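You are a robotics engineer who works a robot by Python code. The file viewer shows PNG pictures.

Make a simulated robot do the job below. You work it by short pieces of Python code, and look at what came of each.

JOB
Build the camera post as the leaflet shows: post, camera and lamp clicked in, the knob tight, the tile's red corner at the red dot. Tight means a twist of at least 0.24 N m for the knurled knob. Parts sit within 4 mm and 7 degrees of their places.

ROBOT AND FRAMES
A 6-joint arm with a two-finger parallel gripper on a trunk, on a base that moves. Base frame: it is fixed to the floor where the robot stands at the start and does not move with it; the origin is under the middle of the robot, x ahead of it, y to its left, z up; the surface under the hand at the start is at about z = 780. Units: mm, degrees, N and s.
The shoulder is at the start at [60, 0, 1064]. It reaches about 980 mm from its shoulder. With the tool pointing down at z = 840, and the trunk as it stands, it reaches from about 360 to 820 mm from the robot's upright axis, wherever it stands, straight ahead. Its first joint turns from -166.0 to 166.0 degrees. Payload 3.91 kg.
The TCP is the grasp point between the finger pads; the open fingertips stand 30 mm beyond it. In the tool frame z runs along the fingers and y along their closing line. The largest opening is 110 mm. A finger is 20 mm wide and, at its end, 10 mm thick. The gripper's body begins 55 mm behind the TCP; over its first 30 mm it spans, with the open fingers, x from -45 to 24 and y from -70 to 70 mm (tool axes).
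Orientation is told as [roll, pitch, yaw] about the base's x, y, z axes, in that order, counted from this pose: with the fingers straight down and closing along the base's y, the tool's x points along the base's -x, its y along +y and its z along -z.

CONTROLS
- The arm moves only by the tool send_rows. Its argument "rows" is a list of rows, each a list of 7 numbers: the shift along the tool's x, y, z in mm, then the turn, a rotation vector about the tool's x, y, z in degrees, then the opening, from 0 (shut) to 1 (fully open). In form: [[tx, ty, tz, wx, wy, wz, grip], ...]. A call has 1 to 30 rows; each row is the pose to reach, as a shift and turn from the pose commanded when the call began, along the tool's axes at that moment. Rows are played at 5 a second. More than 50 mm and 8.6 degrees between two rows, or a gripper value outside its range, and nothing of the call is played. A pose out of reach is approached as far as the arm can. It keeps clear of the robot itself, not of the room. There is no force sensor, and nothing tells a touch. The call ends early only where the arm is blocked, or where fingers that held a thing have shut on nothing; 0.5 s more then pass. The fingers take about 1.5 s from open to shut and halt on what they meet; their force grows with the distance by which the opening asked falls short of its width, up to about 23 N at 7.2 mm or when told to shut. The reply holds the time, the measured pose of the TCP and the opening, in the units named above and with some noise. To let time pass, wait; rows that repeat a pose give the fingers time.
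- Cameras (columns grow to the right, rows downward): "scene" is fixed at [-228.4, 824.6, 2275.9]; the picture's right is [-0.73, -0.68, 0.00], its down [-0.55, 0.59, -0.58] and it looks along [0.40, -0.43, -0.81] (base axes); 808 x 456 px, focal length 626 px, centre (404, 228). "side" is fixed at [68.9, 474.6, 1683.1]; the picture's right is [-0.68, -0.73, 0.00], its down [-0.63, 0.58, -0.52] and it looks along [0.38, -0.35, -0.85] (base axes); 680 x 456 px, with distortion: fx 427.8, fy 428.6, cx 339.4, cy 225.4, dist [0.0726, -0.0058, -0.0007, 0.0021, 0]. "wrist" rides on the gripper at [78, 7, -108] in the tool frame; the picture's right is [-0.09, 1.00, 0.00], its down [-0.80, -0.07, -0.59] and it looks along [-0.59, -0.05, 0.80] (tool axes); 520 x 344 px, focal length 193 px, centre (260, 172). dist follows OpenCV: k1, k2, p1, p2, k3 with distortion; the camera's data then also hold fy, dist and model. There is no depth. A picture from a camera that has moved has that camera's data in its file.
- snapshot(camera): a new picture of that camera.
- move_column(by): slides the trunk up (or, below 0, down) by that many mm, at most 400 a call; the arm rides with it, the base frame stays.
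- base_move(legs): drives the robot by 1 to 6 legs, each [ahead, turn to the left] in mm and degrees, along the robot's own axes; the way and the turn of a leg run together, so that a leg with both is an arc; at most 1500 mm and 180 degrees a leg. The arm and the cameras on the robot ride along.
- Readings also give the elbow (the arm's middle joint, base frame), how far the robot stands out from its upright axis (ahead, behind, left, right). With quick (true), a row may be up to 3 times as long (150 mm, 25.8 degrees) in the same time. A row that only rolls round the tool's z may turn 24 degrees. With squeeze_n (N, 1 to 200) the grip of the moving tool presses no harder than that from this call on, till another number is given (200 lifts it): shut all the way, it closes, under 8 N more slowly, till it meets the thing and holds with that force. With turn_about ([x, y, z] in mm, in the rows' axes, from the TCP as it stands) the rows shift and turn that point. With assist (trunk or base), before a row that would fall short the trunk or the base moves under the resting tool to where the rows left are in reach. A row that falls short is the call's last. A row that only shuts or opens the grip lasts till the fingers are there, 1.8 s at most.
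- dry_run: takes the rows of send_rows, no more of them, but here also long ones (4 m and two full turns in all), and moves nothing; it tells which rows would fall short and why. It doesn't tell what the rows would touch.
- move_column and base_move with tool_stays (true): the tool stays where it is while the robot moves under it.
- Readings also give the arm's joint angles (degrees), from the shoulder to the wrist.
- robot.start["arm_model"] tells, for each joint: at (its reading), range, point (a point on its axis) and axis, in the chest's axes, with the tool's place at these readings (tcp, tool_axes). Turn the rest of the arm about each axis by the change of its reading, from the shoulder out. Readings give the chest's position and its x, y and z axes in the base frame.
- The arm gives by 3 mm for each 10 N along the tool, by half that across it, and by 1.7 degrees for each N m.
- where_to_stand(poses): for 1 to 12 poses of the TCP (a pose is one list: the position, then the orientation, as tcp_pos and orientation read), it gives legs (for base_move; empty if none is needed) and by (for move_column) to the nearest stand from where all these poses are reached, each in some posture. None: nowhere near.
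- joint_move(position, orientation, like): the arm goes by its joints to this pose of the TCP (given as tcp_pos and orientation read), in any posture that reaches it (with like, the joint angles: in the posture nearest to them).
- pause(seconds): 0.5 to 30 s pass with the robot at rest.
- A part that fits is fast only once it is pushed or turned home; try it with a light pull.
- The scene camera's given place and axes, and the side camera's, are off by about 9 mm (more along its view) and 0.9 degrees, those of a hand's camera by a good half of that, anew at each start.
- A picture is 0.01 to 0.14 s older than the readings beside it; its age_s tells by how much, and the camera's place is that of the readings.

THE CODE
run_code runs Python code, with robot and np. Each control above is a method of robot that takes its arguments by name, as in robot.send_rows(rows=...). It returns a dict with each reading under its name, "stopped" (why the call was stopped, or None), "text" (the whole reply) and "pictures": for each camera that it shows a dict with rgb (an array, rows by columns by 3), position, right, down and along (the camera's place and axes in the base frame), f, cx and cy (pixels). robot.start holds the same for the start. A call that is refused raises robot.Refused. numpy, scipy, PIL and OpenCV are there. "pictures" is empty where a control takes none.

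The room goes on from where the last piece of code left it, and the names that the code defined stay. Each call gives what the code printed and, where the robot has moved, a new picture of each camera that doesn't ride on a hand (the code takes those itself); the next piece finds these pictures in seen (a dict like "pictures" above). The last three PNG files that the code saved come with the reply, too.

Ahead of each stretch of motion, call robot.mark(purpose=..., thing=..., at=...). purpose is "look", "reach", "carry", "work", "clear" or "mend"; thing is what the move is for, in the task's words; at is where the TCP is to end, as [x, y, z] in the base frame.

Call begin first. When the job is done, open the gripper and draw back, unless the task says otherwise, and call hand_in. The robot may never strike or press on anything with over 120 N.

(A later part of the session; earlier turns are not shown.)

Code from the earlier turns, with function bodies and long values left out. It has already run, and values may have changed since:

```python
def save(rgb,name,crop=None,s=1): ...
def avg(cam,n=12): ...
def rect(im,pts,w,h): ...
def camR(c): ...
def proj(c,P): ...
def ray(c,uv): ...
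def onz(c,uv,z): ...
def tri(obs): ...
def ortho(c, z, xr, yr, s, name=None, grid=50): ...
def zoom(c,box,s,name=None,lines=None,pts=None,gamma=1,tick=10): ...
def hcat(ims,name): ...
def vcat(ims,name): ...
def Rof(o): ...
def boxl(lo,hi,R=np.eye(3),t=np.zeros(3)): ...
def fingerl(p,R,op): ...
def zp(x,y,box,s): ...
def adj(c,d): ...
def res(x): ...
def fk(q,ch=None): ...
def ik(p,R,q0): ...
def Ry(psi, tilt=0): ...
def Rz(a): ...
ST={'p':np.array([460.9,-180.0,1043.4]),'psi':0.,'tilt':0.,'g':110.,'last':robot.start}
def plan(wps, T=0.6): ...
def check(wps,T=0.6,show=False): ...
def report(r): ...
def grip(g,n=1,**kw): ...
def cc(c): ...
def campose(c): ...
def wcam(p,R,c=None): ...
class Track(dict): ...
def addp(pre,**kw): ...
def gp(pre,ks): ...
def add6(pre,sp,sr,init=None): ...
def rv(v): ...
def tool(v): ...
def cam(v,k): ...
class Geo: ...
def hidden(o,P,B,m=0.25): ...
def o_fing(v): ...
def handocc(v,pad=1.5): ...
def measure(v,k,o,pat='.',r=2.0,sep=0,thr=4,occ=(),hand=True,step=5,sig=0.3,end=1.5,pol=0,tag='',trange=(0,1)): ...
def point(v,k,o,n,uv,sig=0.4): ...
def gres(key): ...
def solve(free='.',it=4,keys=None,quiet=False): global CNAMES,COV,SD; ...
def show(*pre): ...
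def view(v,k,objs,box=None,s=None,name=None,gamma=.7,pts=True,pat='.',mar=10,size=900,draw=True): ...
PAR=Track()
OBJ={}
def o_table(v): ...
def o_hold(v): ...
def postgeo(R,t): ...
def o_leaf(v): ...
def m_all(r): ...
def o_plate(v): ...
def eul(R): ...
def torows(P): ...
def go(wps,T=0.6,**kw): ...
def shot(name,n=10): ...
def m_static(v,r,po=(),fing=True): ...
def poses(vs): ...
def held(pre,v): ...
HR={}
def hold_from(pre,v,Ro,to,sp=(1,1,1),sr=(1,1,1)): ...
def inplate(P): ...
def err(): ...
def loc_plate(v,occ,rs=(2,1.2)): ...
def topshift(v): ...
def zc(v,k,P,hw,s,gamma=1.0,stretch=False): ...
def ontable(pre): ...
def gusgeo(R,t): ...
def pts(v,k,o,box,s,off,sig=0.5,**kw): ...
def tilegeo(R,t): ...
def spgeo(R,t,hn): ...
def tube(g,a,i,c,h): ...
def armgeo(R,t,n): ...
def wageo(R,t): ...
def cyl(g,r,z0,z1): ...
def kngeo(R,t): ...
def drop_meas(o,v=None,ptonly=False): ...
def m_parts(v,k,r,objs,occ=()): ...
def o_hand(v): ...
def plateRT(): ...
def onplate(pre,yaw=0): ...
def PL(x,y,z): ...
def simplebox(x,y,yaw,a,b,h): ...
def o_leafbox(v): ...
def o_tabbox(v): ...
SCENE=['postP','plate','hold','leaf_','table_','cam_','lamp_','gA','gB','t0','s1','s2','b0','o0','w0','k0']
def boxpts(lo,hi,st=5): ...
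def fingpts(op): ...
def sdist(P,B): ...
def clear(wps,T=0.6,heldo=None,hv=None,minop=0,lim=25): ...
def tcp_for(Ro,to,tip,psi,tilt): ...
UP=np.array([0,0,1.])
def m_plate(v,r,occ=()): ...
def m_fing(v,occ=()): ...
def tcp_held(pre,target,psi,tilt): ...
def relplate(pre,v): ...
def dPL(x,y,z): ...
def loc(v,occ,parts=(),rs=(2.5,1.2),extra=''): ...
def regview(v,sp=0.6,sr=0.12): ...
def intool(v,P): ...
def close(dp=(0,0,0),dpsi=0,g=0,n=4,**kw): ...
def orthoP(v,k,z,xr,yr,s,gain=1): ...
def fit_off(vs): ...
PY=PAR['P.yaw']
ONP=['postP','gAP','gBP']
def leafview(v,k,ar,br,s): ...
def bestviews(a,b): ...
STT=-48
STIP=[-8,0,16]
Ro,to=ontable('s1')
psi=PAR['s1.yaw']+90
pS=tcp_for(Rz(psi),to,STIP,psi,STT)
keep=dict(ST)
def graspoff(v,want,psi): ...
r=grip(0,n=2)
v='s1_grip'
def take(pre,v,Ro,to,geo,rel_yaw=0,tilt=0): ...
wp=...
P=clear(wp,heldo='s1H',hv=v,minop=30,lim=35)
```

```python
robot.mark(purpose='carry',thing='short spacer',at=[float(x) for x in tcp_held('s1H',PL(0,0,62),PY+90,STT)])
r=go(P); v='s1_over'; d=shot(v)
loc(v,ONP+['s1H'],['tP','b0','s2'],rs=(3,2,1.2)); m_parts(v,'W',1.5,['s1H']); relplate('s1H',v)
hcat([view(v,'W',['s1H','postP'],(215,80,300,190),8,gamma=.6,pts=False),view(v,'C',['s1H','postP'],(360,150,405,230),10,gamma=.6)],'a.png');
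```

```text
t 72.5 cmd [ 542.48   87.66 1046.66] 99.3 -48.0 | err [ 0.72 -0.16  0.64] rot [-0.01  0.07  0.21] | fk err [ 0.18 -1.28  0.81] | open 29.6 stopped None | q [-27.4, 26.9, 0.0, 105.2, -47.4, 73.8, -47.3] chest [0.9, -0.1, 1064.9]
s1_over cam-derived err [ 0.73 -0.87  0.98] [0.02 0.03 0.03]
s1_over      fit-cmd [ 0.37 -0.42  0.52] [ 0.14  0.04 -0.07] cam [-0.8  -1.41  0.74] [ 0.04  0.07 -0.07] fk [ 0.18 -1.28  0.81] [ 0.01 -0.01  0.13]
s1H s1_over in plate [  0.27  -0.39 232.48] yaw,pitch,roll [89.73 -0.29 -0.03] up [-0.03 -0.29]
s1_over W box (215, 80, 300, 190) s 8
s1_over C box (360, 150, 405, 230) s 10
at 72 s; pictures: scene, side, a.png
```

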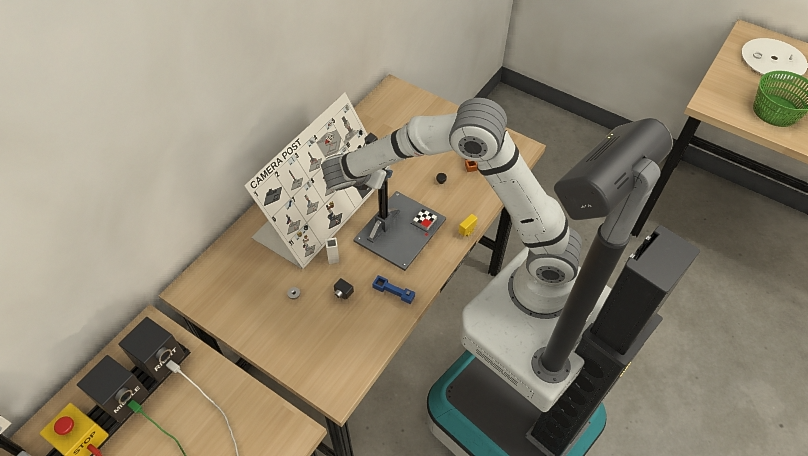

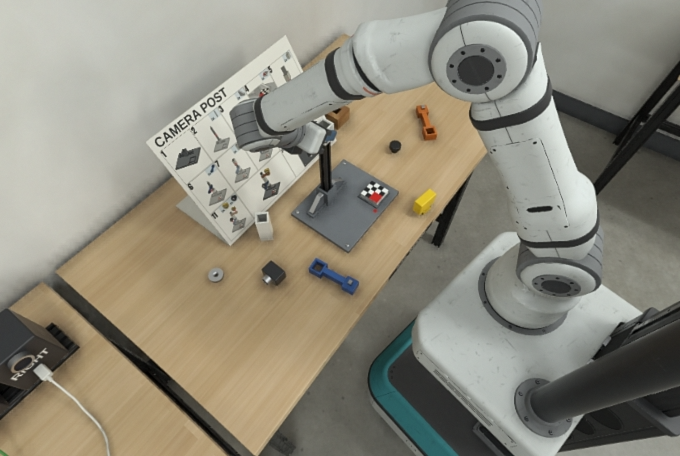

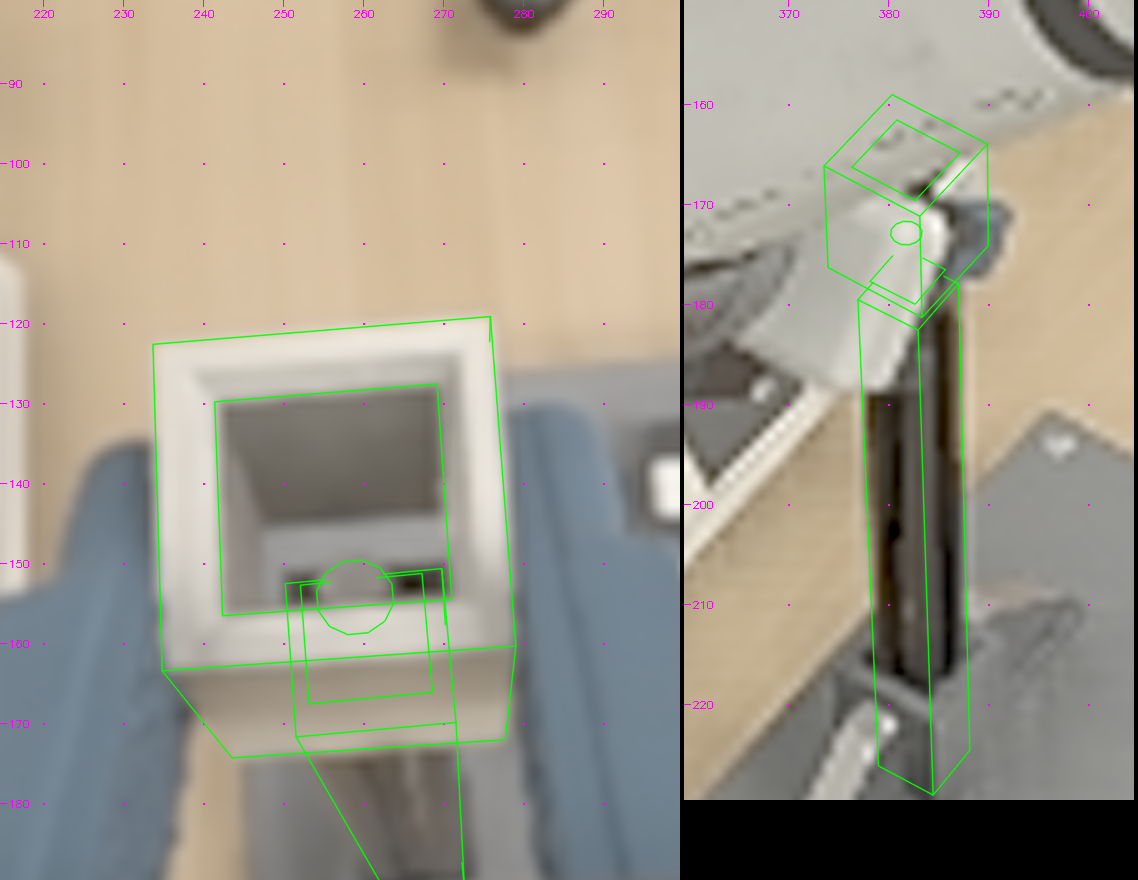

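```python
def fkerr(): r=ST['last']; return fk(r['joint angles'],r['chest position'])[0]+[0.9,0.7,0.3]-ST['p']
p=ST['p'].copy()
r=go([dict(p=p+dPL(-0.1,0.4,-30),v=40)],T=0.4)
if fkerr()[2]<2.5 and not r['stopped']:
    r=go([dict(p=p+dPL(-0.2,0.3,-158),v=110),dict(p=p+dPL(-0.2,0.3,-171),v=30)],T=0.4)
v='s1_in'; d=shot(v); loc(v,ONP+['s1H'],['tP'],rs=(3,2,1.2)); relplate('s1H',v)
hcat([view(v,'W',['s1H','postP'],(215,80,300,190),8,gamma=.6,pts=False),view(v,'C',['s1H','postP'],(360,170,405,240),10,gamma=.6,draw=False)],'a.png');
```

```text
t 74.0 cmd [ 542.31   88.04 1016.66] 99.3 -48.0 | err [-1.11  0.36 -1.16] rot [0.   0.   0.28] | fk err [-0.37 -1.2   0.03] | open 29.6 stopped None | q [-27.5, 29.6, 0.0, 106.5, -48.3, 71.2, -44.2] chest [0.9, -0.2, 1064.9]
t 76.2 cmd [542.23  87.92 875.66] 99.3 -48.0 | err [-0.63 -1.32  1.04] rot [-0.22  0.1   0.13] | fk err [-0.11 -1.14  1.15] | open 29.6 stopped None | q [-27.5, 44.7, 0.0, 107.4, -53.9, 61.2, -30.6] chest [0.6, -0.2, 1065.0]
s1_in cam-derived err [ 0.44 -0.36  1.2 ] [-0.05  0.05  0.12]
s1_in        fit-cmd [0.28 0.44 1.06] [-0.1   0.01 -0.1 ] cam [-2.07 -0.21  0.73] [0.06 0.07 0.07] fk [-0.11 -1.14  1.15] [-0.15  0.04  0.18]
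s1H s1_in in plate [ 0.11  0.63 62.09] yaw,pitch,roll [89.7  -0.04 -0.03] up [-0.03 -0.04]
s1_in W box (215, 80, 300, 190) s 8
s1_in C box (360, 170, 405, 240) s 10
at 76 s; pictures: scene, side, a.png
```

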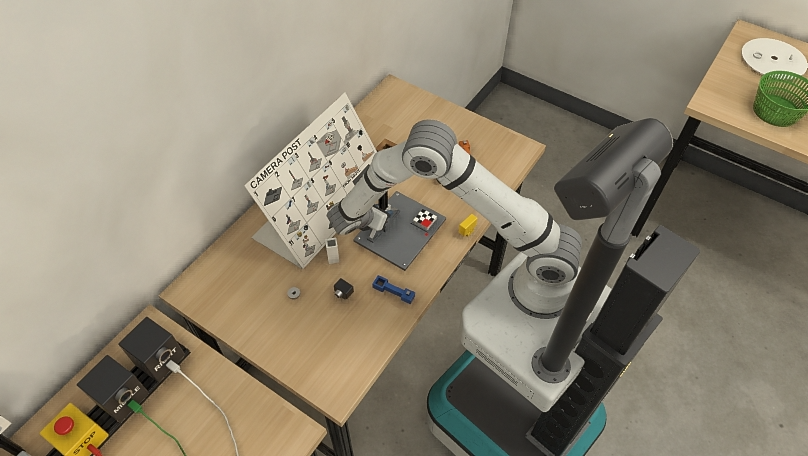

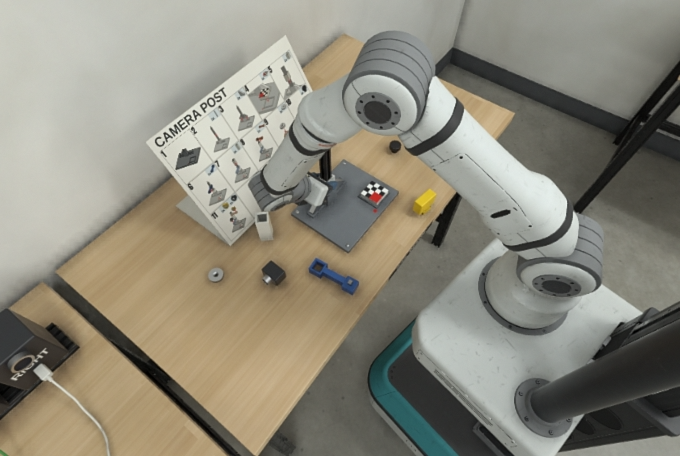

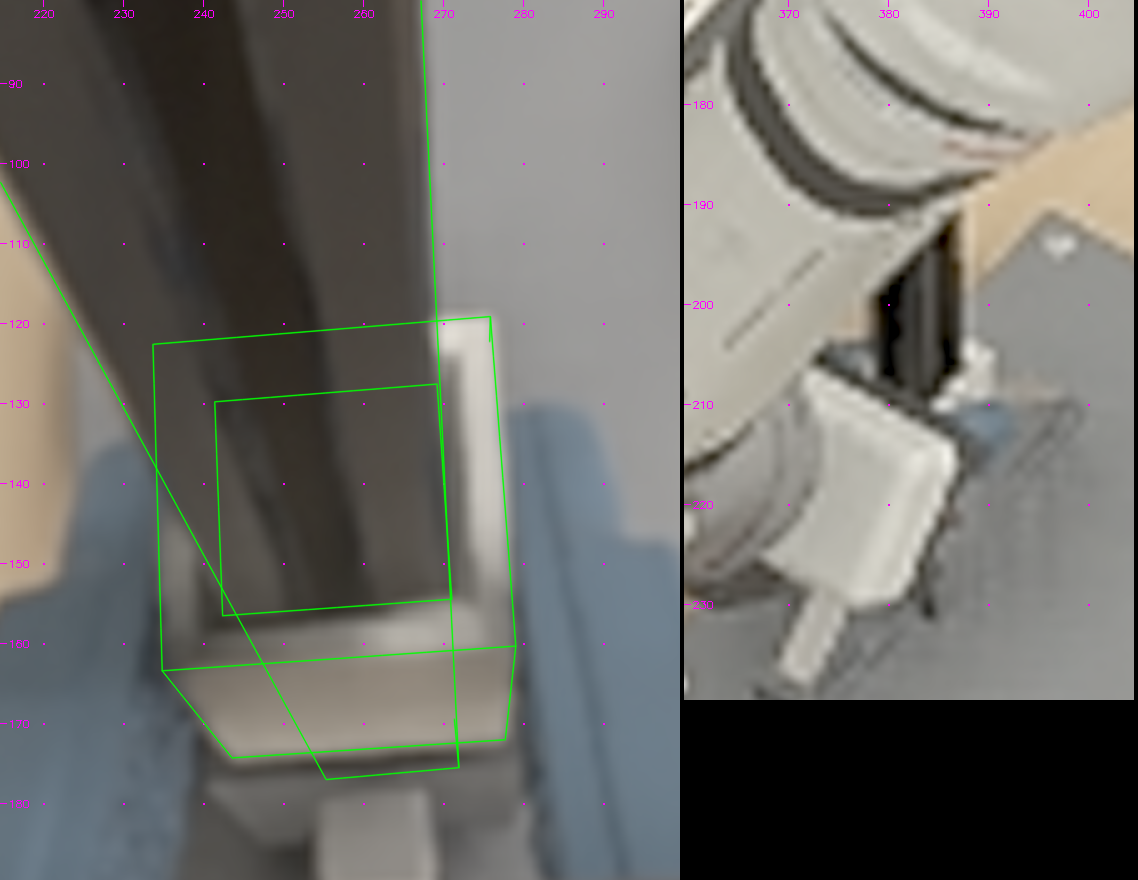

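```python
addp('s1P',x=(0,.5),y=(0,.5),z=(62,1),a=(0,.3),b=(0,.3),c=(0,1.5)); OBJ['s1P']=lambda v:spgeo(*onplate('s1P',90),'h1'); SCENE.append('s1P'); ONP.append('s1P')
pc=ST['p']+dPL(0,60,35)
robot.mark(purpose='clear',thing='short spacer',at=[float(x) for x in pc])
r=grip(52)
P=clear([dict(p=pc,v=140)],T=0.4); r=go(P); v='s1_rel'; d=shot(v)
loc(v,ONP,['s1P','tP','b0'],extra='|s1P'); solve(it=2); show('s1P','b0','blu','ora','sp','post','postP','T')
view(v,'W',['s1P','plate'],(0,0,520,200),3,'a.png',gamma=.7,draw=False)
PY=PAR['P.yaw']
for BT in(-44,-47):
    BTIP=[-5,0,13]; psi=PAR['b0.yaw']-180; pBl=tcp_for(Rz(psi),ontable('b0')[1],BTIP,psi,BT)
    keep=dict(ST); ST.update(p=pBl,psi=psi,tilt=BT,g=32.); print(BT)
    clear([dict(t=.4),dict(p=pBl+UP*80),dict(p=tcp_for(Rz(PY),PL(0,0,260),BTIP,PY,BT),psi=PY),dict(p=tcp_for(Rz(PY),PL(0,0,100),BTIP,PY,BT))],lim=40); ST.update(keep)
```

```text
t 77.0 cmd [542.23  87.92 875.66] 99.3 -48.0 | err [-0.03 -0.22 -0.76] rot [-0.22  0.1   0.13] | fk err [-0.25 -0.36  0.23] | open 52.7 stopped None | q [-27.6, 44.8, 0.0, 107.4, -53.9, 61.2, -30.5] chest [0.9, -0.1, 1064.9]
5 rows; q min [-33.65  42.65   0.   103.11 -52.96  61.79 -33.68] max [-28.11  44.55   0.   106.81 -47.08  67.6  -30.99] end [-33.65  42.65   0.   103.11 -47.08  67.6  -33.68] max step [2.03 0.71 0.   1.32 2.16 2.1  0.99]
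{'hand-postP': (23.4, 1), 'fing-postP': (16.2, 1), 'fing-plate': (10.4, 1), 'fing-s1P': (10.8, 3)}
t 78.4 cmd [532.51 147.13 910.66] 99.3 -48.0 | err [0.59 1.07 0.14] rot [-0.21  0.03  0.11] | fk err [ 1.01 -0.41  0.81] | open 52.7 stopped None | q [-33.6, 42.7, 0.0, 103.2, -47.3, 67.6, -33.7] chest [0.8, -0.1, 1064.9]
s1_rel cam-derived err [1.56 0.64 0.9 ] [-0.11  0.02  0.04]
s1_rel       fit-cmd [1.71 0.81 0.68] [-0.09 -0.07 -0.05] cam [-0.22  1.94  0.49] [-0.04 -0.02 -0.07] fk [ 1.01 -0.41  0.81] [-0.18  0.06  0.15]
n 5766 med|r| 0.32 step 0.366
s1P x=-0.14(0.24) y=0.60(0.33) z=61.82(0.65) a=0.18(0.26) b=-0.11(0.27) c=0.14(0.69)
b0 x=414.38(0.17) y=220.24(0.18) yaw=196.12(0.12)
blu a=16.05(0.04) i=10.22(0.08) c=2.10(0.12) h=21.54(0.07) L=85.05(0.16) w=6.74(0.08) hs=20.92(0.10) pa=14.12(0.12) pw=14.18(0.17) hp=18.39(1.14) ga=4.00(1.50) gw=4.50(1.50) gh=7.00(3.00) go=0.00(0.30)
ora a=16.10(0.08) i=9.86(0.11) c=1.87(0.21) h=21.38(0.24) L=84.79(0.32) w=6.72(0.09) hs=20.78(0.25) pa=14.57(0.17) pw=14.36(0.11) hp=20.33(0.37) ga=4.71(0.29) gw=5.11(0.20) gh=8.39(0.36) go=0.24(0.23)
sp a=15.12(0.03) i=9.99(0.02) c=1.93(0.06) h1=39.76(0.12) h2=79.55(0.21)
post a=9.58(0.02) l=208.69(0.49) c=6.56(0.29) b=7.17(0.11) s=16.89(0.55) r=4.00(0.50)
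postP x=-0.20(0.16) y=-0.39(0.25) z=10.30(0.50) a=-0.16(0.11) b=0.11(0.08) c=1.03(0.47)
T z=780.62(0.26) yaw=9.51(0.09) x=397.05(0.65) y=-527.97(0.58) d=609.98(30.00) w=1090.00(60.00)
s1_rel W box (0, 0, 520, 200) s 3
-44
18 rows; q min [-27.6   40.88   0.    74.51  -0.34  74.35  -0.43] max [ -8.85  55.18   0.    95.41   8.27 106.26   6.58] end [-8.85 53.12  0.   77.28 -0.33 93.6  -0.37] max step [2.9  3.21 0.   4.52 1.33 4.57 1.23]
{'hand-cam_': (3.0, 2), 'hand-s2': (16.1, 1), 'fing-table_': (6.1, 2), 'fing-cam_': (16.3, 1), 'fing-b0': (-0.0, 4), 'hand-postP': (17.9, 10), 'fing-postP': (2.3, 13), 'fing-s1P': (4.4, 18), 'hand-leaf_': (29.1, 18), 'arm-leaf_': (33.4, 18)}
-47
18 rows; q min [-27.43  42.66   0.    72.55  -0.35  77.85  -0.43] max [ -8.85  56.92   0.    93.35   8.45 109.38   6.47] end [-8.85 55.02  0.   74.88 -0.34 97.1  -0.37] max step [2.87 3.21 0.   4.53 1.36 4.57 1.22]
{'hand-table_': (37.3, 1), 'hand-cam_': (1.9, 1), 'hand-s2': (12.9, 1), 'fing-table_': (5.7, 2), 'fing-cam_': (15.5, 2), 'fing-b0': (-0.0, 4), 'arm-s2': (38.7, 1), 'hand-postP': (17.9, 10), 'fing-postP': (1.8, 12), 'hand-leaf_': (16.1, 18), 'fing-s1P': (4.1, 18), 'arm-leaf_': (21.6, 18)}
at 78 s; pictures: scene, side, a.png
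```

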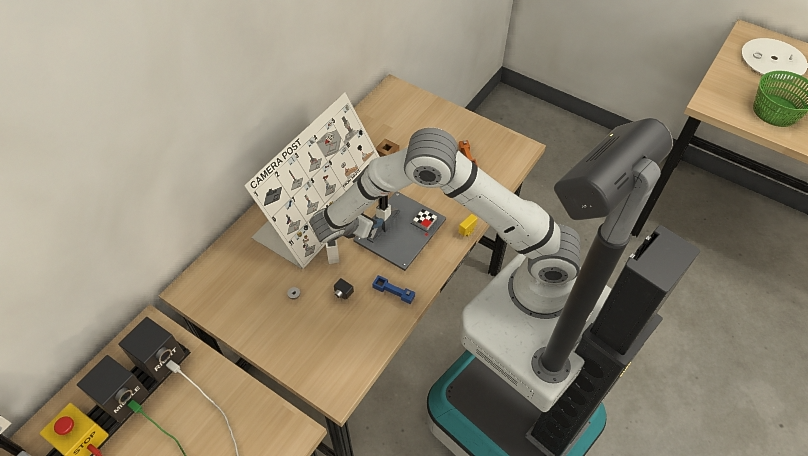

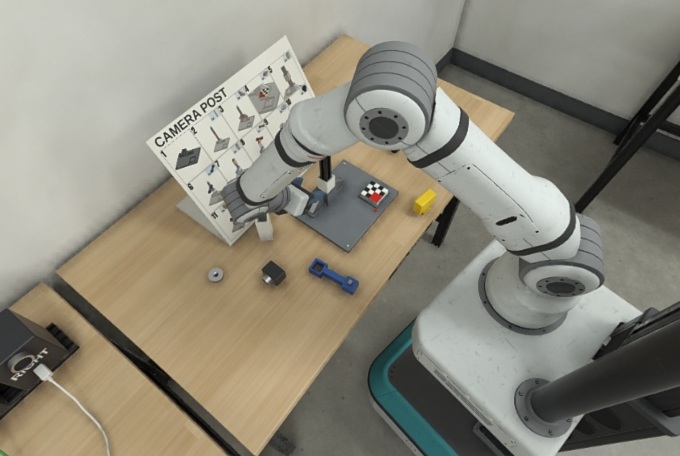

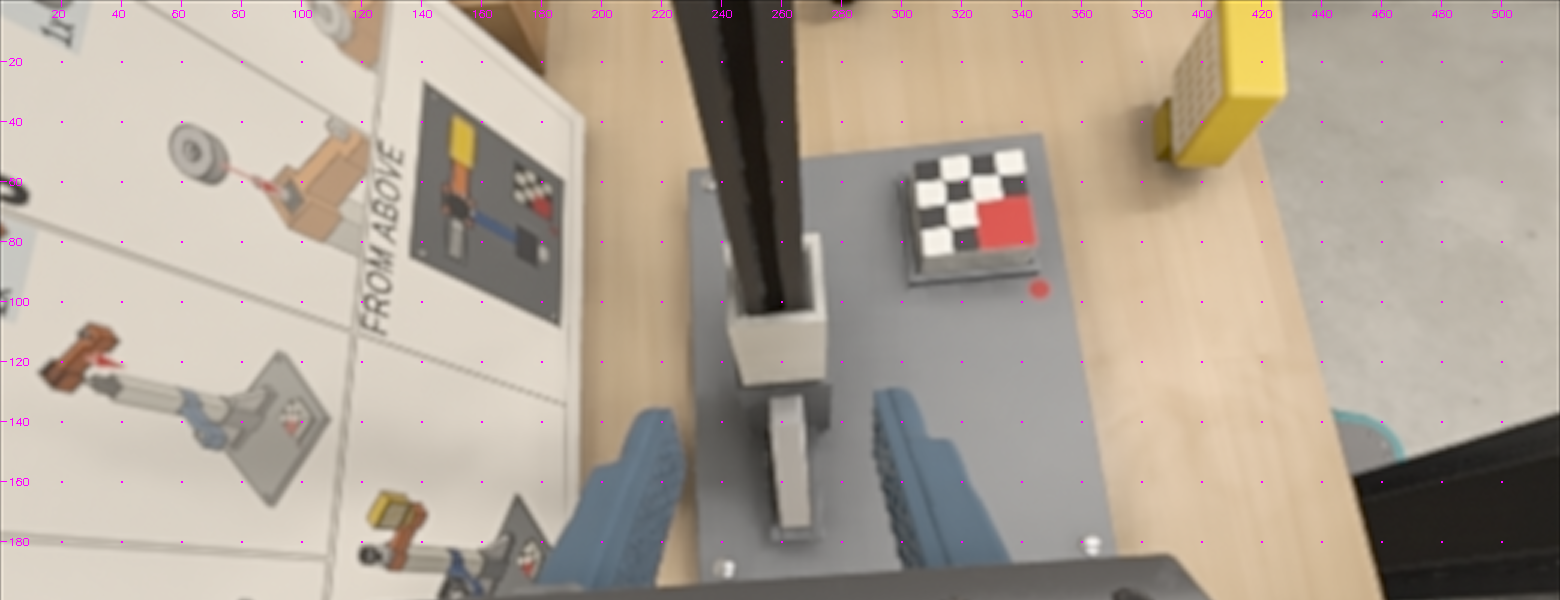

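```python
addp('cm',d=(15,3),w=(23,3),H=(42,5),f=(14,2),fh=(10,3),lr=(10,2),ll=(12,4),lz=(26,4),ox=(0,.5)); addp('c0',x=(467,6),y=(305,6),yaw=(95,6))
def camgeo(R,t):
    dd,w,H,f,fh,lr,ll,lz,ox=gp('cm','d w H f fh lr ll lz ox'); g=Geo(R,t); g.box('b',ox-dd,ox+dd,-w,w,fh,H); g.box('f',-f,f,-f,f,0,fh)
    h=Geo(R@rv([0,90,0]),g.w([ox+dd,0,lz])); h.circ('l',0,0,ll,lr,16); cyl(h,lr,0,ll); g.E.update(h.E); g.B+=h.B; return g
addp('lm',d=(11,3),w=(28,3),H=(50,5),f=(14,2),fh=(10,3),ox=(0,.5)); addp('l0',x=(368,6),y=(-88,6),yaw=(0,6))
def lampgeo(R,t):
    dd,w,H,f,fh,ox=gp('lm','d w H f fh ox'); g=Geo(R,t); g.box('b',ox-dd,ox+dd,-w,w,fh,H); g.box('f',-f,f,-f,f,0,fh); return g
OBJ['c0']=lambda v:camgeo(*ontable('c0')); OBJ['l0']=lambda v:lampgeo(*ontable('l0'))
pts('s1_at','W','c0',(0,0),3,0,btNR=(173,239),btNL=(329,208),btFR=(168,338),btFL=(329,308),bbNL=(404,270),sig=1)
pts('start','S','c0',(190,190),6,0,btNR=(487,421),btFR=(428,478),btNL=(570,490),sig=1)
pts('t_rel','W','l0',(0,0),3,0,btNR=(1233,47),btFR=(1142,42),btNL=(1134,285),btFL=(1060,281),sig=1)
pts('start','S','l0',(280,90),6,0,btFR=(902,592),btNR=(940,620),btFL=(806,668),btNL=(850,696),sig=1)
solve('c0|cm|l0|lm'); drop_meas('c0'); drop_meas('l0')
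for r_ in(2.5,1.5,1.2):
    for v,k in[('s1_at','W'),('gA_at','W'),('post_rel','W'),('post_over','W'),('t_at','W'),('start','S'),('start','C')]: m_parts(v,k,r_,['c0'])
    for v,k in[('t_rel','W'),('t_over','W'),('s1_rel','W'),('gA_rel','W'),('s1_over','W'),('start','S'),('start','C')]: m_parts(v,k,r_,['l0'])
    solve('c0|cm|l0|lm',it=2)
show('c0','cm','l0','lm')
vcat([hcat([view(v,'W',['c0'],size=480) for v in('s1_at','gA_at','post_rel')],None),hcat([view(v,'W',['l0'],size=480) for v in('t_rel','t_over','s1_over')],None)],'a.png')
SCENE.remove('cam_');SCENE.remove('lamp_');SCENE+=['c0','l0']
for BT,BTIP in((-42,[-4,0,13]),(6,[-57,0,5]),(12,[-48,0,6])):
    psi=PAR['b0.yaw']-180; pBl=tcp_for(Rz(psi),ontable('b0')[1],BTIP,psi,BT)
    keep=dict(ST); ST.update(p=pBl,psi=psi,tilt=BT,g=46. if BT<0 else 34.,last={'joint angles':[-30,35,0,120,0,30,15]}); print(BT)
    clear([dict(t=.4),dict(p=pBl+UP*80),dict(p=tcp_for(Rz(PY),PL(0,0,270),BTIP,PY,BT),psi=PY),dict(t=.5),dict(p=tcp_for(Rz(PY),PL(0,0,100),BTIP,PY,BT))],lim=40); ST.update(keep)
```

```text
n 32 med|r| 0.22 step 0.0
n 529 med|r| 0.95 step 0.297
n 517 med|r| 0.69 step 0.164
n 512 med|r| 0.64 step 0.066
c0 x=468.45(0.05) y=305.24(0.13) yaw=96.24(0.17)
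cm d=14.92(0.06) w=22.22(0.05) H=39.58(0.06) f=13.79(0.12) fh=12.20(0.20) lr=9.27(0.09) ll=13.17(0.13) lz=27.59(0.12) ox=-0.01(0.15)
l0 x=359.73(0.26) y=-85.67(0.04) yaw=-0.06(0.10)
lm d=10.73(0.03) w=27.50(0.04) H=49.90(0.10) f=14.31(0.24) fh=9.40(0.15) ox=0.45(0.25)
s1_at W box [45, 58, 145, 143] s 4
gA_at W box [8, 149, 108, 226] s 4
post_rel W box [391, 52, 461, 110] s 6
t_rel W box [327, 3, 420, 104] s 4
t_over W box [368, 0, 520, 125] s 3
s1_over W box [343, 86, 387, 142] s 8
-42
21 rows; q min [-27.7   39.3    0.    72.24  -0.33  72.13  -0.47] max [ -8.84  54.12   0.    96.58   8.12 109.44   6.68] end [-8.84 51.98  0.   78.63 -0.32 91.38 -0.37] max step [2.85 3.23 0.   4.5  1.28 4.62 1.21]
{'hand-s2': (17.7, 1), 'hand-c0': (15.4, 1), 'fing-table_': (6.3, 1), 'fing-b0': (7.0, 4), 'fing-c0': (22.1, 2), 'hand-postP': (21.1, 10), 'fing-postP': (6.7, 11), 'fing-s1P': (8.7, 21), 'hand-leaf_': (37.0, 21)}
6
21 rows; q min [-35.68   5.71   0.   117.17 -35.52   3.44  -0.94] max [ -8.57  32.76   0.   139.16   0.2   51.03  54.93] end [ -8.57  22.56   0.   126.87   0.2   24.56  -0.94] max step [ 4.26  5.26  0.    3.99 11.6   6.12 11.65]
{'fing-table_': (4.0, 2), 'fing-b0': (3.7, 1), 'fing-postP': (38.1, 21), 'hand-postP': (10.6, 21), 'fing-s1P': (32.0, 21)}
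12
21 rows; q min [ -36.57    3.89    0.    119.91   39.87  -44.12 -181.35] max [ -8.53  32.67   0.   141.55 180.6   -4.27 -19.65] end [  -8.53   21.51    0.    129.6   180.6   -16.89 -181.35] max step [ 4.41  5.54  0.    3.95 59.14  6.31 59.81]
{'fing-table_': (3.9, 1), 'fing-b0': (10.3, 4), 'fing-postP': (29.5, 21), 'hand-postP': (11.1, 21), 'fing-s1P': (23.8, 21)}
at 78 s; pictures: a.png
```

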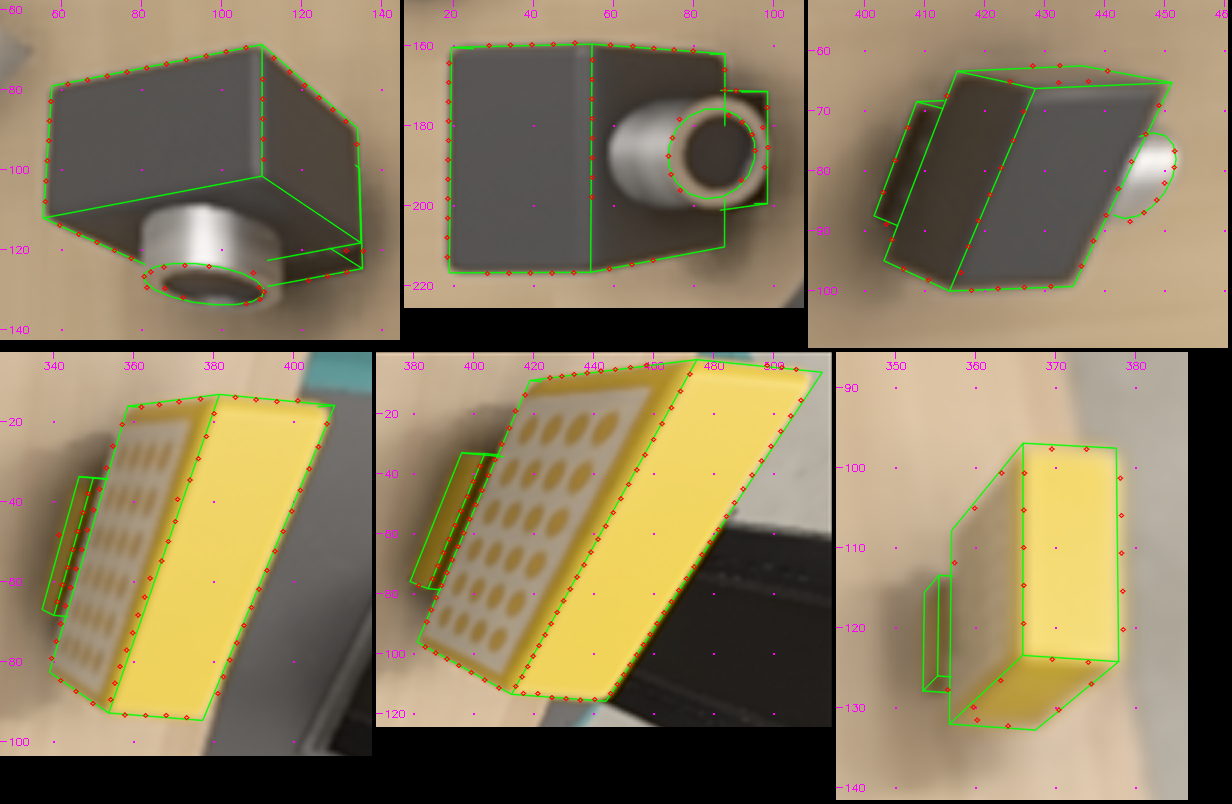

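```python
BT=-36; BTIP=[-3,0,12]; psi=PAR['b0.yaw']-180; pBl=tcp_for(Rz(psi),ontable('b0')[1],BTIP,psi,BT)
keep=dict(ST); ST.update(p=pBl,psi=psi,tilt=BT,g=50.,last={'joint angles':[-30,35,0,120,0,30,15]})
clear([dict(t=.4),dict(p=pBl+UP*80),dict(p=tcp_for(Rz(PY),PL(0,0,270),BTIP,PY,BT),psi=PY),dict(t=.5),dict(p=tcp_for(Rz(PY),PL(0,0,100),BTIP,PY,BT))],lim=40); ST.update(keep)
wp=[dict(p=pBl+UP*62+[-8,0,0],psi=psi,tilt=BT),dict(p=pBl+[0.5,0.3,1],v=80)]
P=clear(wp,lim=40)
```

```text
21 rows; q min [-28.08  35.92   0.    76.06  -0.29  65.02  -0.47] max [ -8.83  50.95   0.   100.58   7.73 103.07   7.  ] end [-8.83 48.46  0.   83.26 -0.29 84.27 -0.38] max step [2.91 3.26 0.   4.45 1.22 4.62 1.25]
{'hand-s2': (28.5, 2), 'hand-c0': (20.4, 1), 'fing-table_': (6.1, 1), 'fing-b0': (9.0, 4), 'fing-c0': (23.6, 1), 'hand-postP': (17.6, 20), 'fing-postP': (6.2, 11), 'fing-s1P': (10.4, 21)}
18 rows; q min [-33.66  42.85   0.    95.07 -46.01  65.18 -33.37] max [-28.08  50.89   0.   102.66   7.73  78.13   7.02] end [-28.08  50.89   0.    99.54   7.73  65.18   6.47] max step [0.64 1.88 0.   1.86 5.5  2.4  4.39]
{'fing-postP': (39.6, 1), 'fing-s1P': (35.6, 1), 'fing-b0': (9.3, 16), 'fing-table_': (7.1, 18), 'fing-c0': (22.9, 18), 'hand-c0': (21.0, 18), 'hand-s2': (28.5, 18)}
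at 78 s; pictures: none, as the robot has not moved
```

```python
robot.mark(purpose='reach',thing='blue arm',at=[float(x) for x in pBl])
r=go(P); v='b_at'; d=shot(v)
loc(v,ONP,['b0','c0'],rs=(3,2,1.2)); solve('v_b_at|blu|b0',it=2); m_parts(v,'W',1.5,['b0']); solve('v_b_at|blu|b0',it=2); show('blu')
e,dy=graspoff(v,pBl,psi)
view(v,'W',['b0'],(150,0,370,200),5,'a.png');
```

```text
t 82.3 cmd [428.94 224.61 817.89] 16.1 -36.0 | err [-1.34 -1.61  0.01] rot [-0.    0.    0.28] | fk err [-0.74 -1.08 -0.15] | open 52.7 stopped None | q [-28.1, 50.9, 0.0, 99.9, 7.5, 64.9, 6.3] chest [0.9, -0.1, 1064.9]
b_at cam-derived err [-0.19 -0.16 -0.2 ] [-0.01  0.01  0.2 ]
b_at         fit-cmd [-0.26 -0.41 -1.56] [-0.09 -0.44  0.05] cam [-2.05  0.26 -1.54] [ 0.06 -0.03  0.07] fk [-0.74 -1.08 -0.15] [-0.08  0.05  0.33]
n 497 med|r| 0.3 step 0.161
n 502 med|r| 0.31 step 0.051
blu a=16.06(0.03) i=10.11(0.06) c=2.01(0.11) h=21.53(0.05) L=84.94(0.12) w=6.82(0.05) hs=20.93(0.08) pa=14.10(0.07) pw=14.47(0.07) hp=20.55(0.29) ga=4.65(0.39) gw=5.26(0.29) gh=7.77(0.46) go=-0.03(0.29)
grasp offset [-0.25  0.14 -0.35] dyaw -0.14
b_at W box (150, 0, 370, 200) s 5
at 82 s; pictures: scene, side, a.png
```

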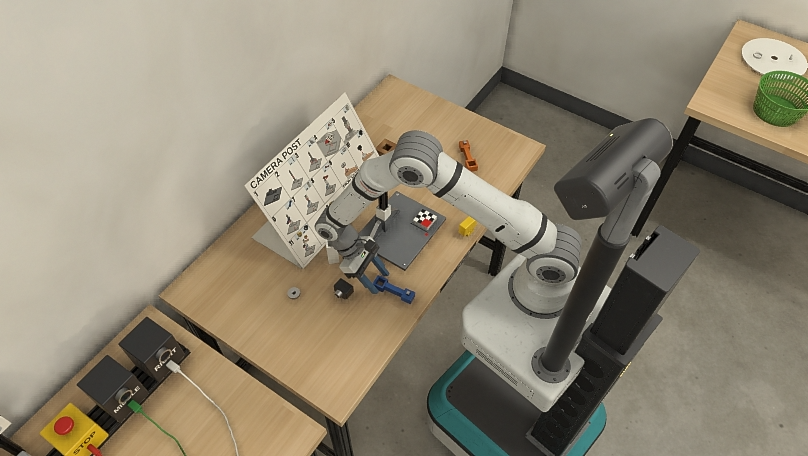

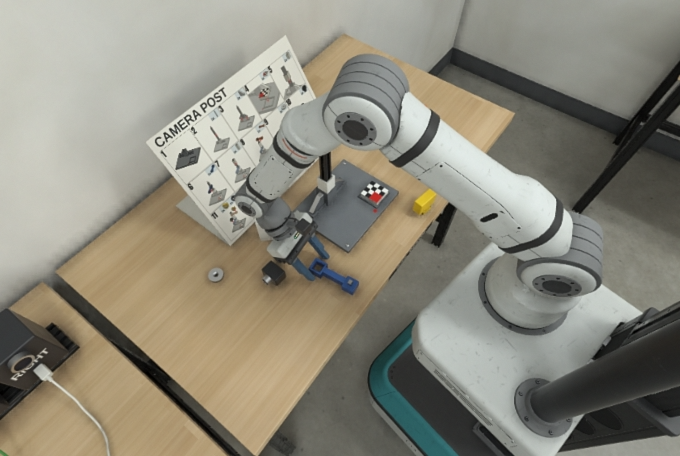

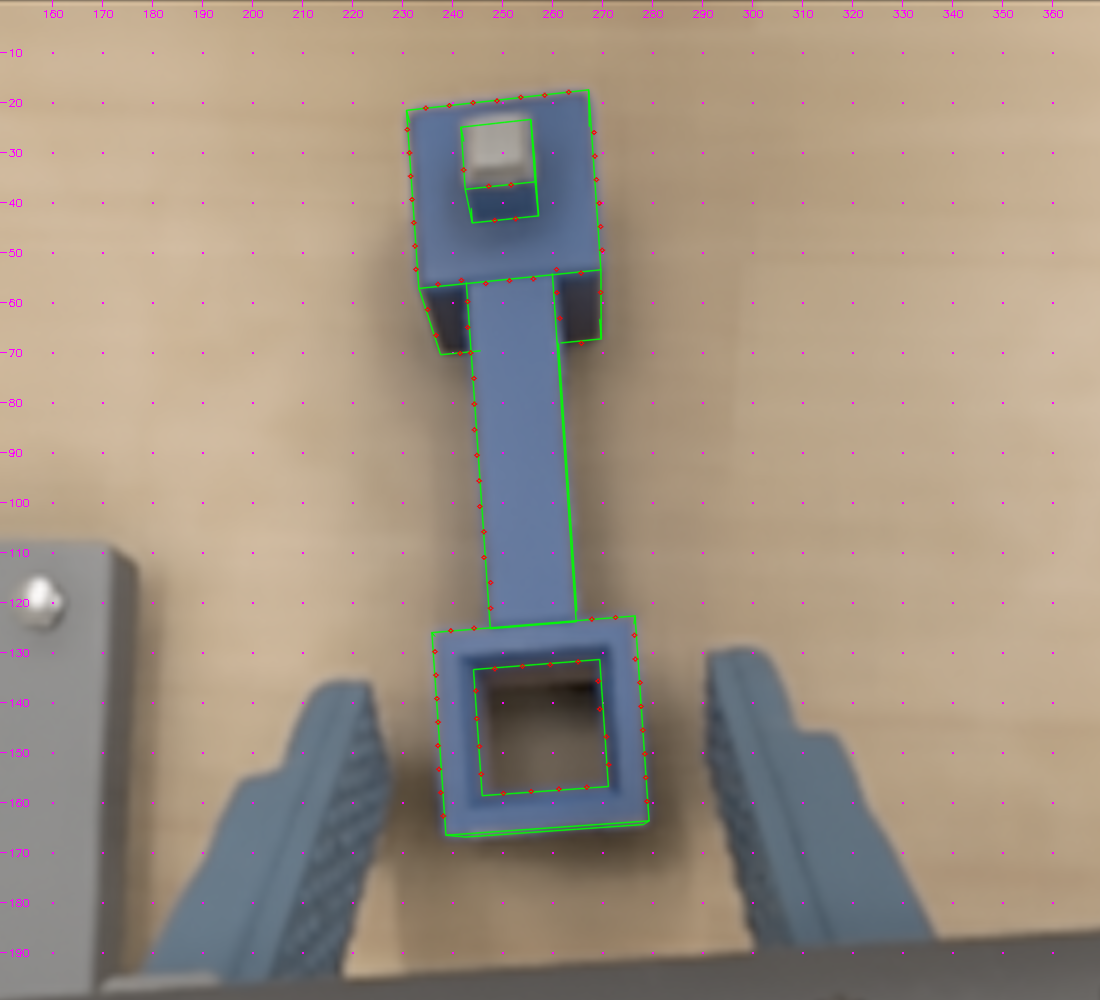

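```python
r=grip(0,n=2); v='b_grip'; d=shot(v)
loc(v,ONP+['b0'],['c0'])
take('bH',v,*ontable('b0'),lambda R,t:armgeo(R,t,'blu'),180,BT); SCENE.remove('b0')
assert 29<r['opening']<34
wp=[dict(p=ST['p']+[0,-3,90],v=130),dict(p=tcp_held('bH',PL(-25,50,268),PY,BT),psi=PY,v=160),dict(p=tcp_held('bH',PL(0,0,270),PY,BT),v=110),dict(p=tcp_held('bH',PL(0,0,233),PY,BT),v=50)]
P=clear(wp,heldo='bH',hv=v,minop=32,lim=35)
robot.mark(purpose='carry',thing='blue arm',at=[float(x) for x in tcp_held('bH',PL(0,0,102),PY,BT)])
r=go(P); v='b_over'; d=shot(v)
loc(v,ONP+['bH'],['tP','c0','s2','l0'],rs=(3,2,1.2)); relplate('bH',v)
hcat([view(v,'W',['bH','postP'],(215,5,300,190),6,gamma=.6,pts=False),view(v,'S',['bH','postP'],size=800,gamma=.6)],'a.png');
```

```text
t 83.3 cmd [428.94 224.61 817.89] 16.1 -36.0 | err [-1.34 -1.51  0.21] rot [ 0.03 -0.1   0.18] | fk err [-0.45 -1.03  0.01] | open 31.4 stopped None | q [-28.1, 50.8, 0.0, 100.0, 7.5, 64.7, 6.3] chest [1.0, -0.1, 1064.9]
b_grip cam-derived err [0.1  0.02 0.12] [ 0.03 -0.16  0.2 ]
b_grip       fit-cmd [-0.02 -0.25 -0.2 ] [ 0.21 -0.22  0.05] cam [-1.1   0.85 -0.23] [ 0.06 -0.18  0.09] fk [-0.45 -1.03  0.01] [-0.01 -0.14  0.31]
bH x=-9.05(0.15) y=0.13(0.14) z=38.24(0.45) a=0.00(0.33) b=-0.17(0.23) c=-0.19(0.09)
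origin [414.46 220.39 781.36]
20 rows; q min [-28.07  33.69   0.    76.83  -0.3   65.55  -0.47] max [ -8.82  50.37   0.   100.88   7.69 102.28   7.23] end [-8.82 38.81  0.   78.49 -0.3  98.7  -0.46] max step [2.05 2.81 0.   3.43 0.94 3.89 1.44]
{'hand-s2': (29.4, 1), 'hand-c0': (22.1, 1), 'fing-table_': (8.6, 1), 'fing-c0': (30.9, 1), 'held-table_': (2.5, 1), 'fing-postP': (12.8, 20), 'held-postP': (7.0, 18)}
t 87.8 cmd [ 559.72   75.78 1049.88] 9.3 -36.0 | err [-0.32 -0.58  0.02] rot [ 0.02 -0.1   0.07] | fk err [ 0.12 -0.19 -0.35] | open 31.4 stopped None | q [-8.8, 38.8, 0.0, 78.8, -0.4, 98.5, -0.5] chest [1.0, -0.2, 1064.9]
b_over cam-derived err [ 0.67  0.41 -0.25] [-0.06  0.   -0.02]
b_over       fit-cmd [ 0.72  0.21 -0.75] [0.01 0.01 0.05] cam [-0.33  0.24 -0.61] [-0.04 -0.09 -0.09] fk [ 0.12 -0.19 -0.35] [-0.08  0.09  0.06]
bH b_over in plate [  0.74   0.09 232.25] yaw,pitch,roll [179.87  -0.18  -0.01] up [ 0.18 -0.01]
b_over W box (215, 5, 300, 190) s 6
b_over S box [301, 112, 375, 212] s 8
at 88 s; pictures: scene, side, a.png
```

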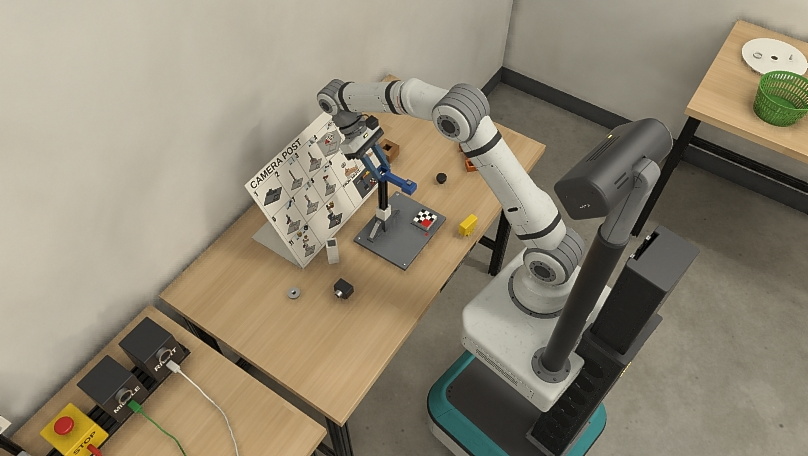

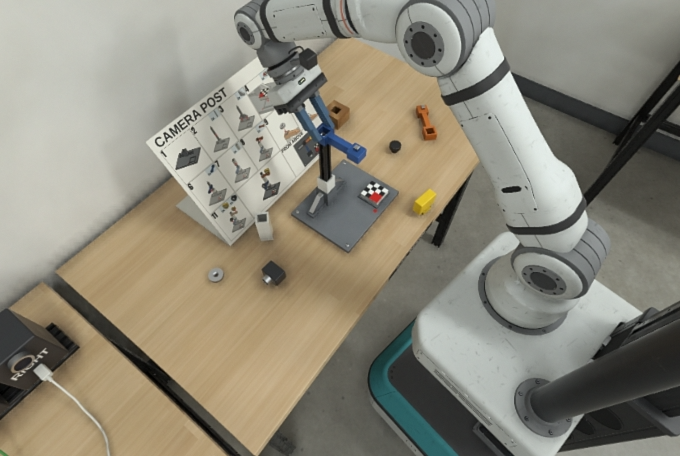

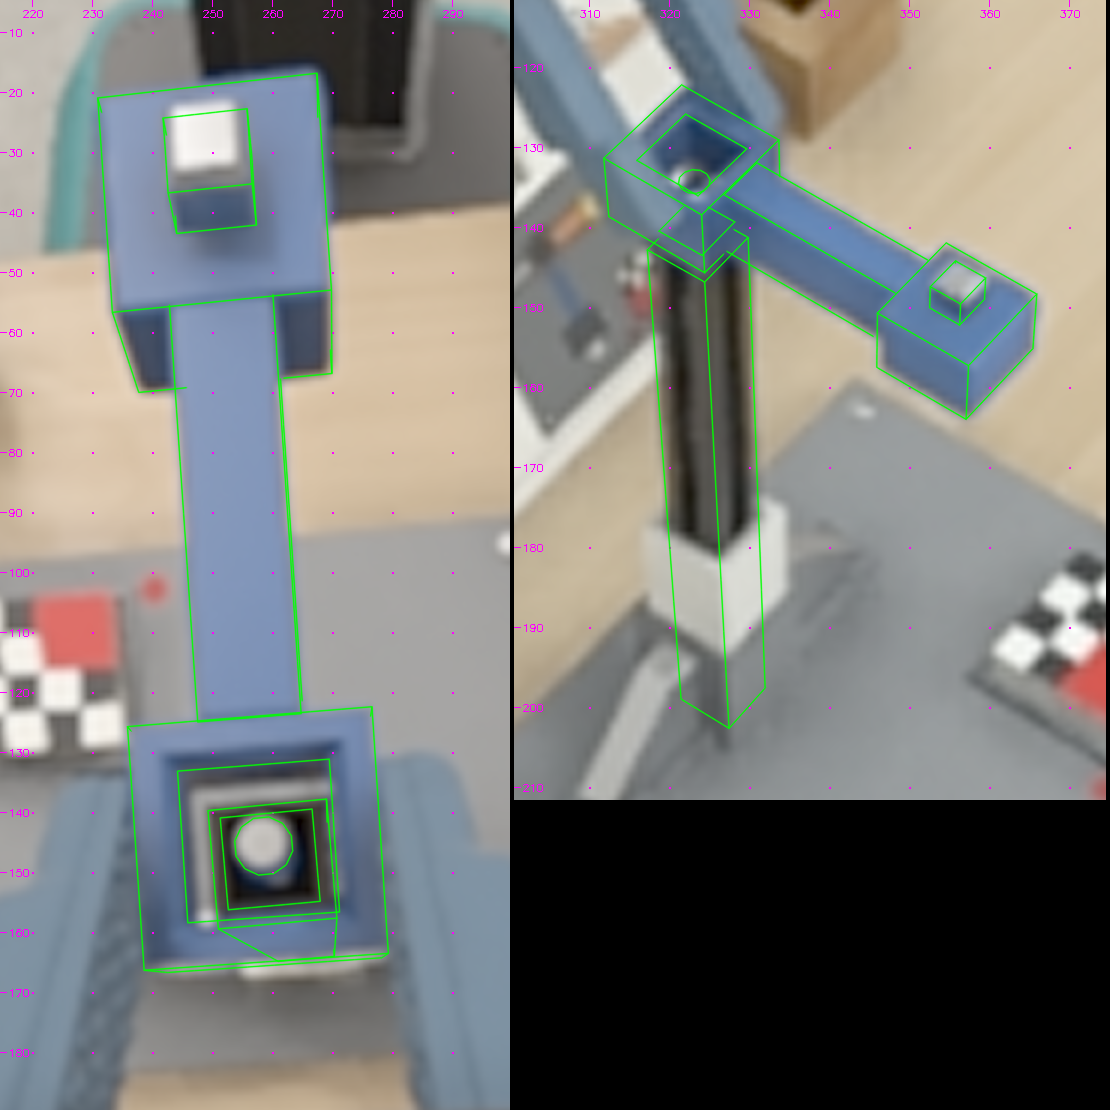

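```python
v='b_over'; measure(v,'W','postP','s@',r=1.5,sig=.2,tag='stud',hand=False); m_parts(v,'W',1.2,['bH']); solve('v_b_over|bH|postP|post\\.',it=2); show('postP','post')
def posttop(z=215): R,t=onplate('postP'); return inplate(t+R@[0,0,z])
q=relplate('bH',v); e=posttop()-q; e2=posttop(100)-q; print(posttop(),e,e2)
p=ST['p'].copy()
r=go([dict(p=p+dPL(e[0],e[1],-5),v=25),dict(p=p+dPL(e[0],e[1],-30),v=45)],T=0.4)
if fkerr()[2]<2.5 and not r['stopped']:
    r=go([dict(p=p+dPL(e2[0],e2[1],-119),v=110),dict(p=p+dPL(e2[0],e2[1],-131.2),v=30)],T=0.4)
v='b_in'; d=shot(v); loc(v,ONP+['bH'],['tP','l0'],rs=(3,2,1.2)); relplate('bH',v)
hcat([view(v,'W',['bH','postP'],(200,5,300,200),5,gamma=.6,pts=False),view(v,'S',['bH','postP'],size=800,gamma=.6,draw=False)],'a.png');
```

```text
n 537 med|r| 0.58 step 0.094
postP x=-0.07(0.13) y=-0.33(0.21) z=10.50(0.49) a=-0.12(0.08) b=0.05(0.06) c=1.01(0.17)
post a=9.59(0.02) l=208.69(0.21) c=6.56(0.27) b=7.17(0.10) s=17.06(0.48) r=3.51(0.06)
bH b_over in plate [  1.16   0.1  232.09] yaw,pitch,roll [179.65  -0.41  -0.23] up [ 0.41 -0.23]
[  0.11   0.13 225.5 ] [-1.04  0.03 -6.59] [  -1.14   -0.22 -121.59]
t 89.2 cmd [ 558.68   75.64 1019.88] 9.3 -36.0 | err [ 0.42  1.06 -1.08] rot [ 0.02 -0.1   0.07] | fk err [ 0.9  -0.02  0.17] | open 31.4 stopped None | q [-8.8, 40.5, 0.0, 80.6, -0.4, 94.9, -0.6] chest [1.1, -0.1, 1064.9]
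t 91.2 cmd [558.63  75.37 918.68] 9.3 -36.0 | err [ 0.27 -0.67  0.12] rot [-0.1   0.09  0.13] | fk err [ 0.8  -0.54  1.14] | open 31.4 stopped None | q [-8.7, 48.2, 0.0, 83.5, -0.4, 84.3, -0.5] chest [0.9, -0.0, 1065.0]
b_in cam-derived err [1.53 0.15 1.24] [ 0.01  0.01 -0.04]
b_in         fit-cmd [ 0.44 -0.16  0.39] [ 0.12 -0.07 -0.02] cam [1.21 0.14 0.88] [ 0.04  0.02 -0.12] fk [ 0.8  -0.54  1.14] [-0.01  0.    0.04]
bH b_in in plate [ -0.69  -0.5  102.14] yaw,pitch,roll [179.56  -0.22  -0.33] up [ 0.22 -0.34]
b_in W box (200, 5, 300, 200) s 5
b_in S box [305, 122, 373, 212] s 8
at 91 s; pictures: scene, side, a.png
```

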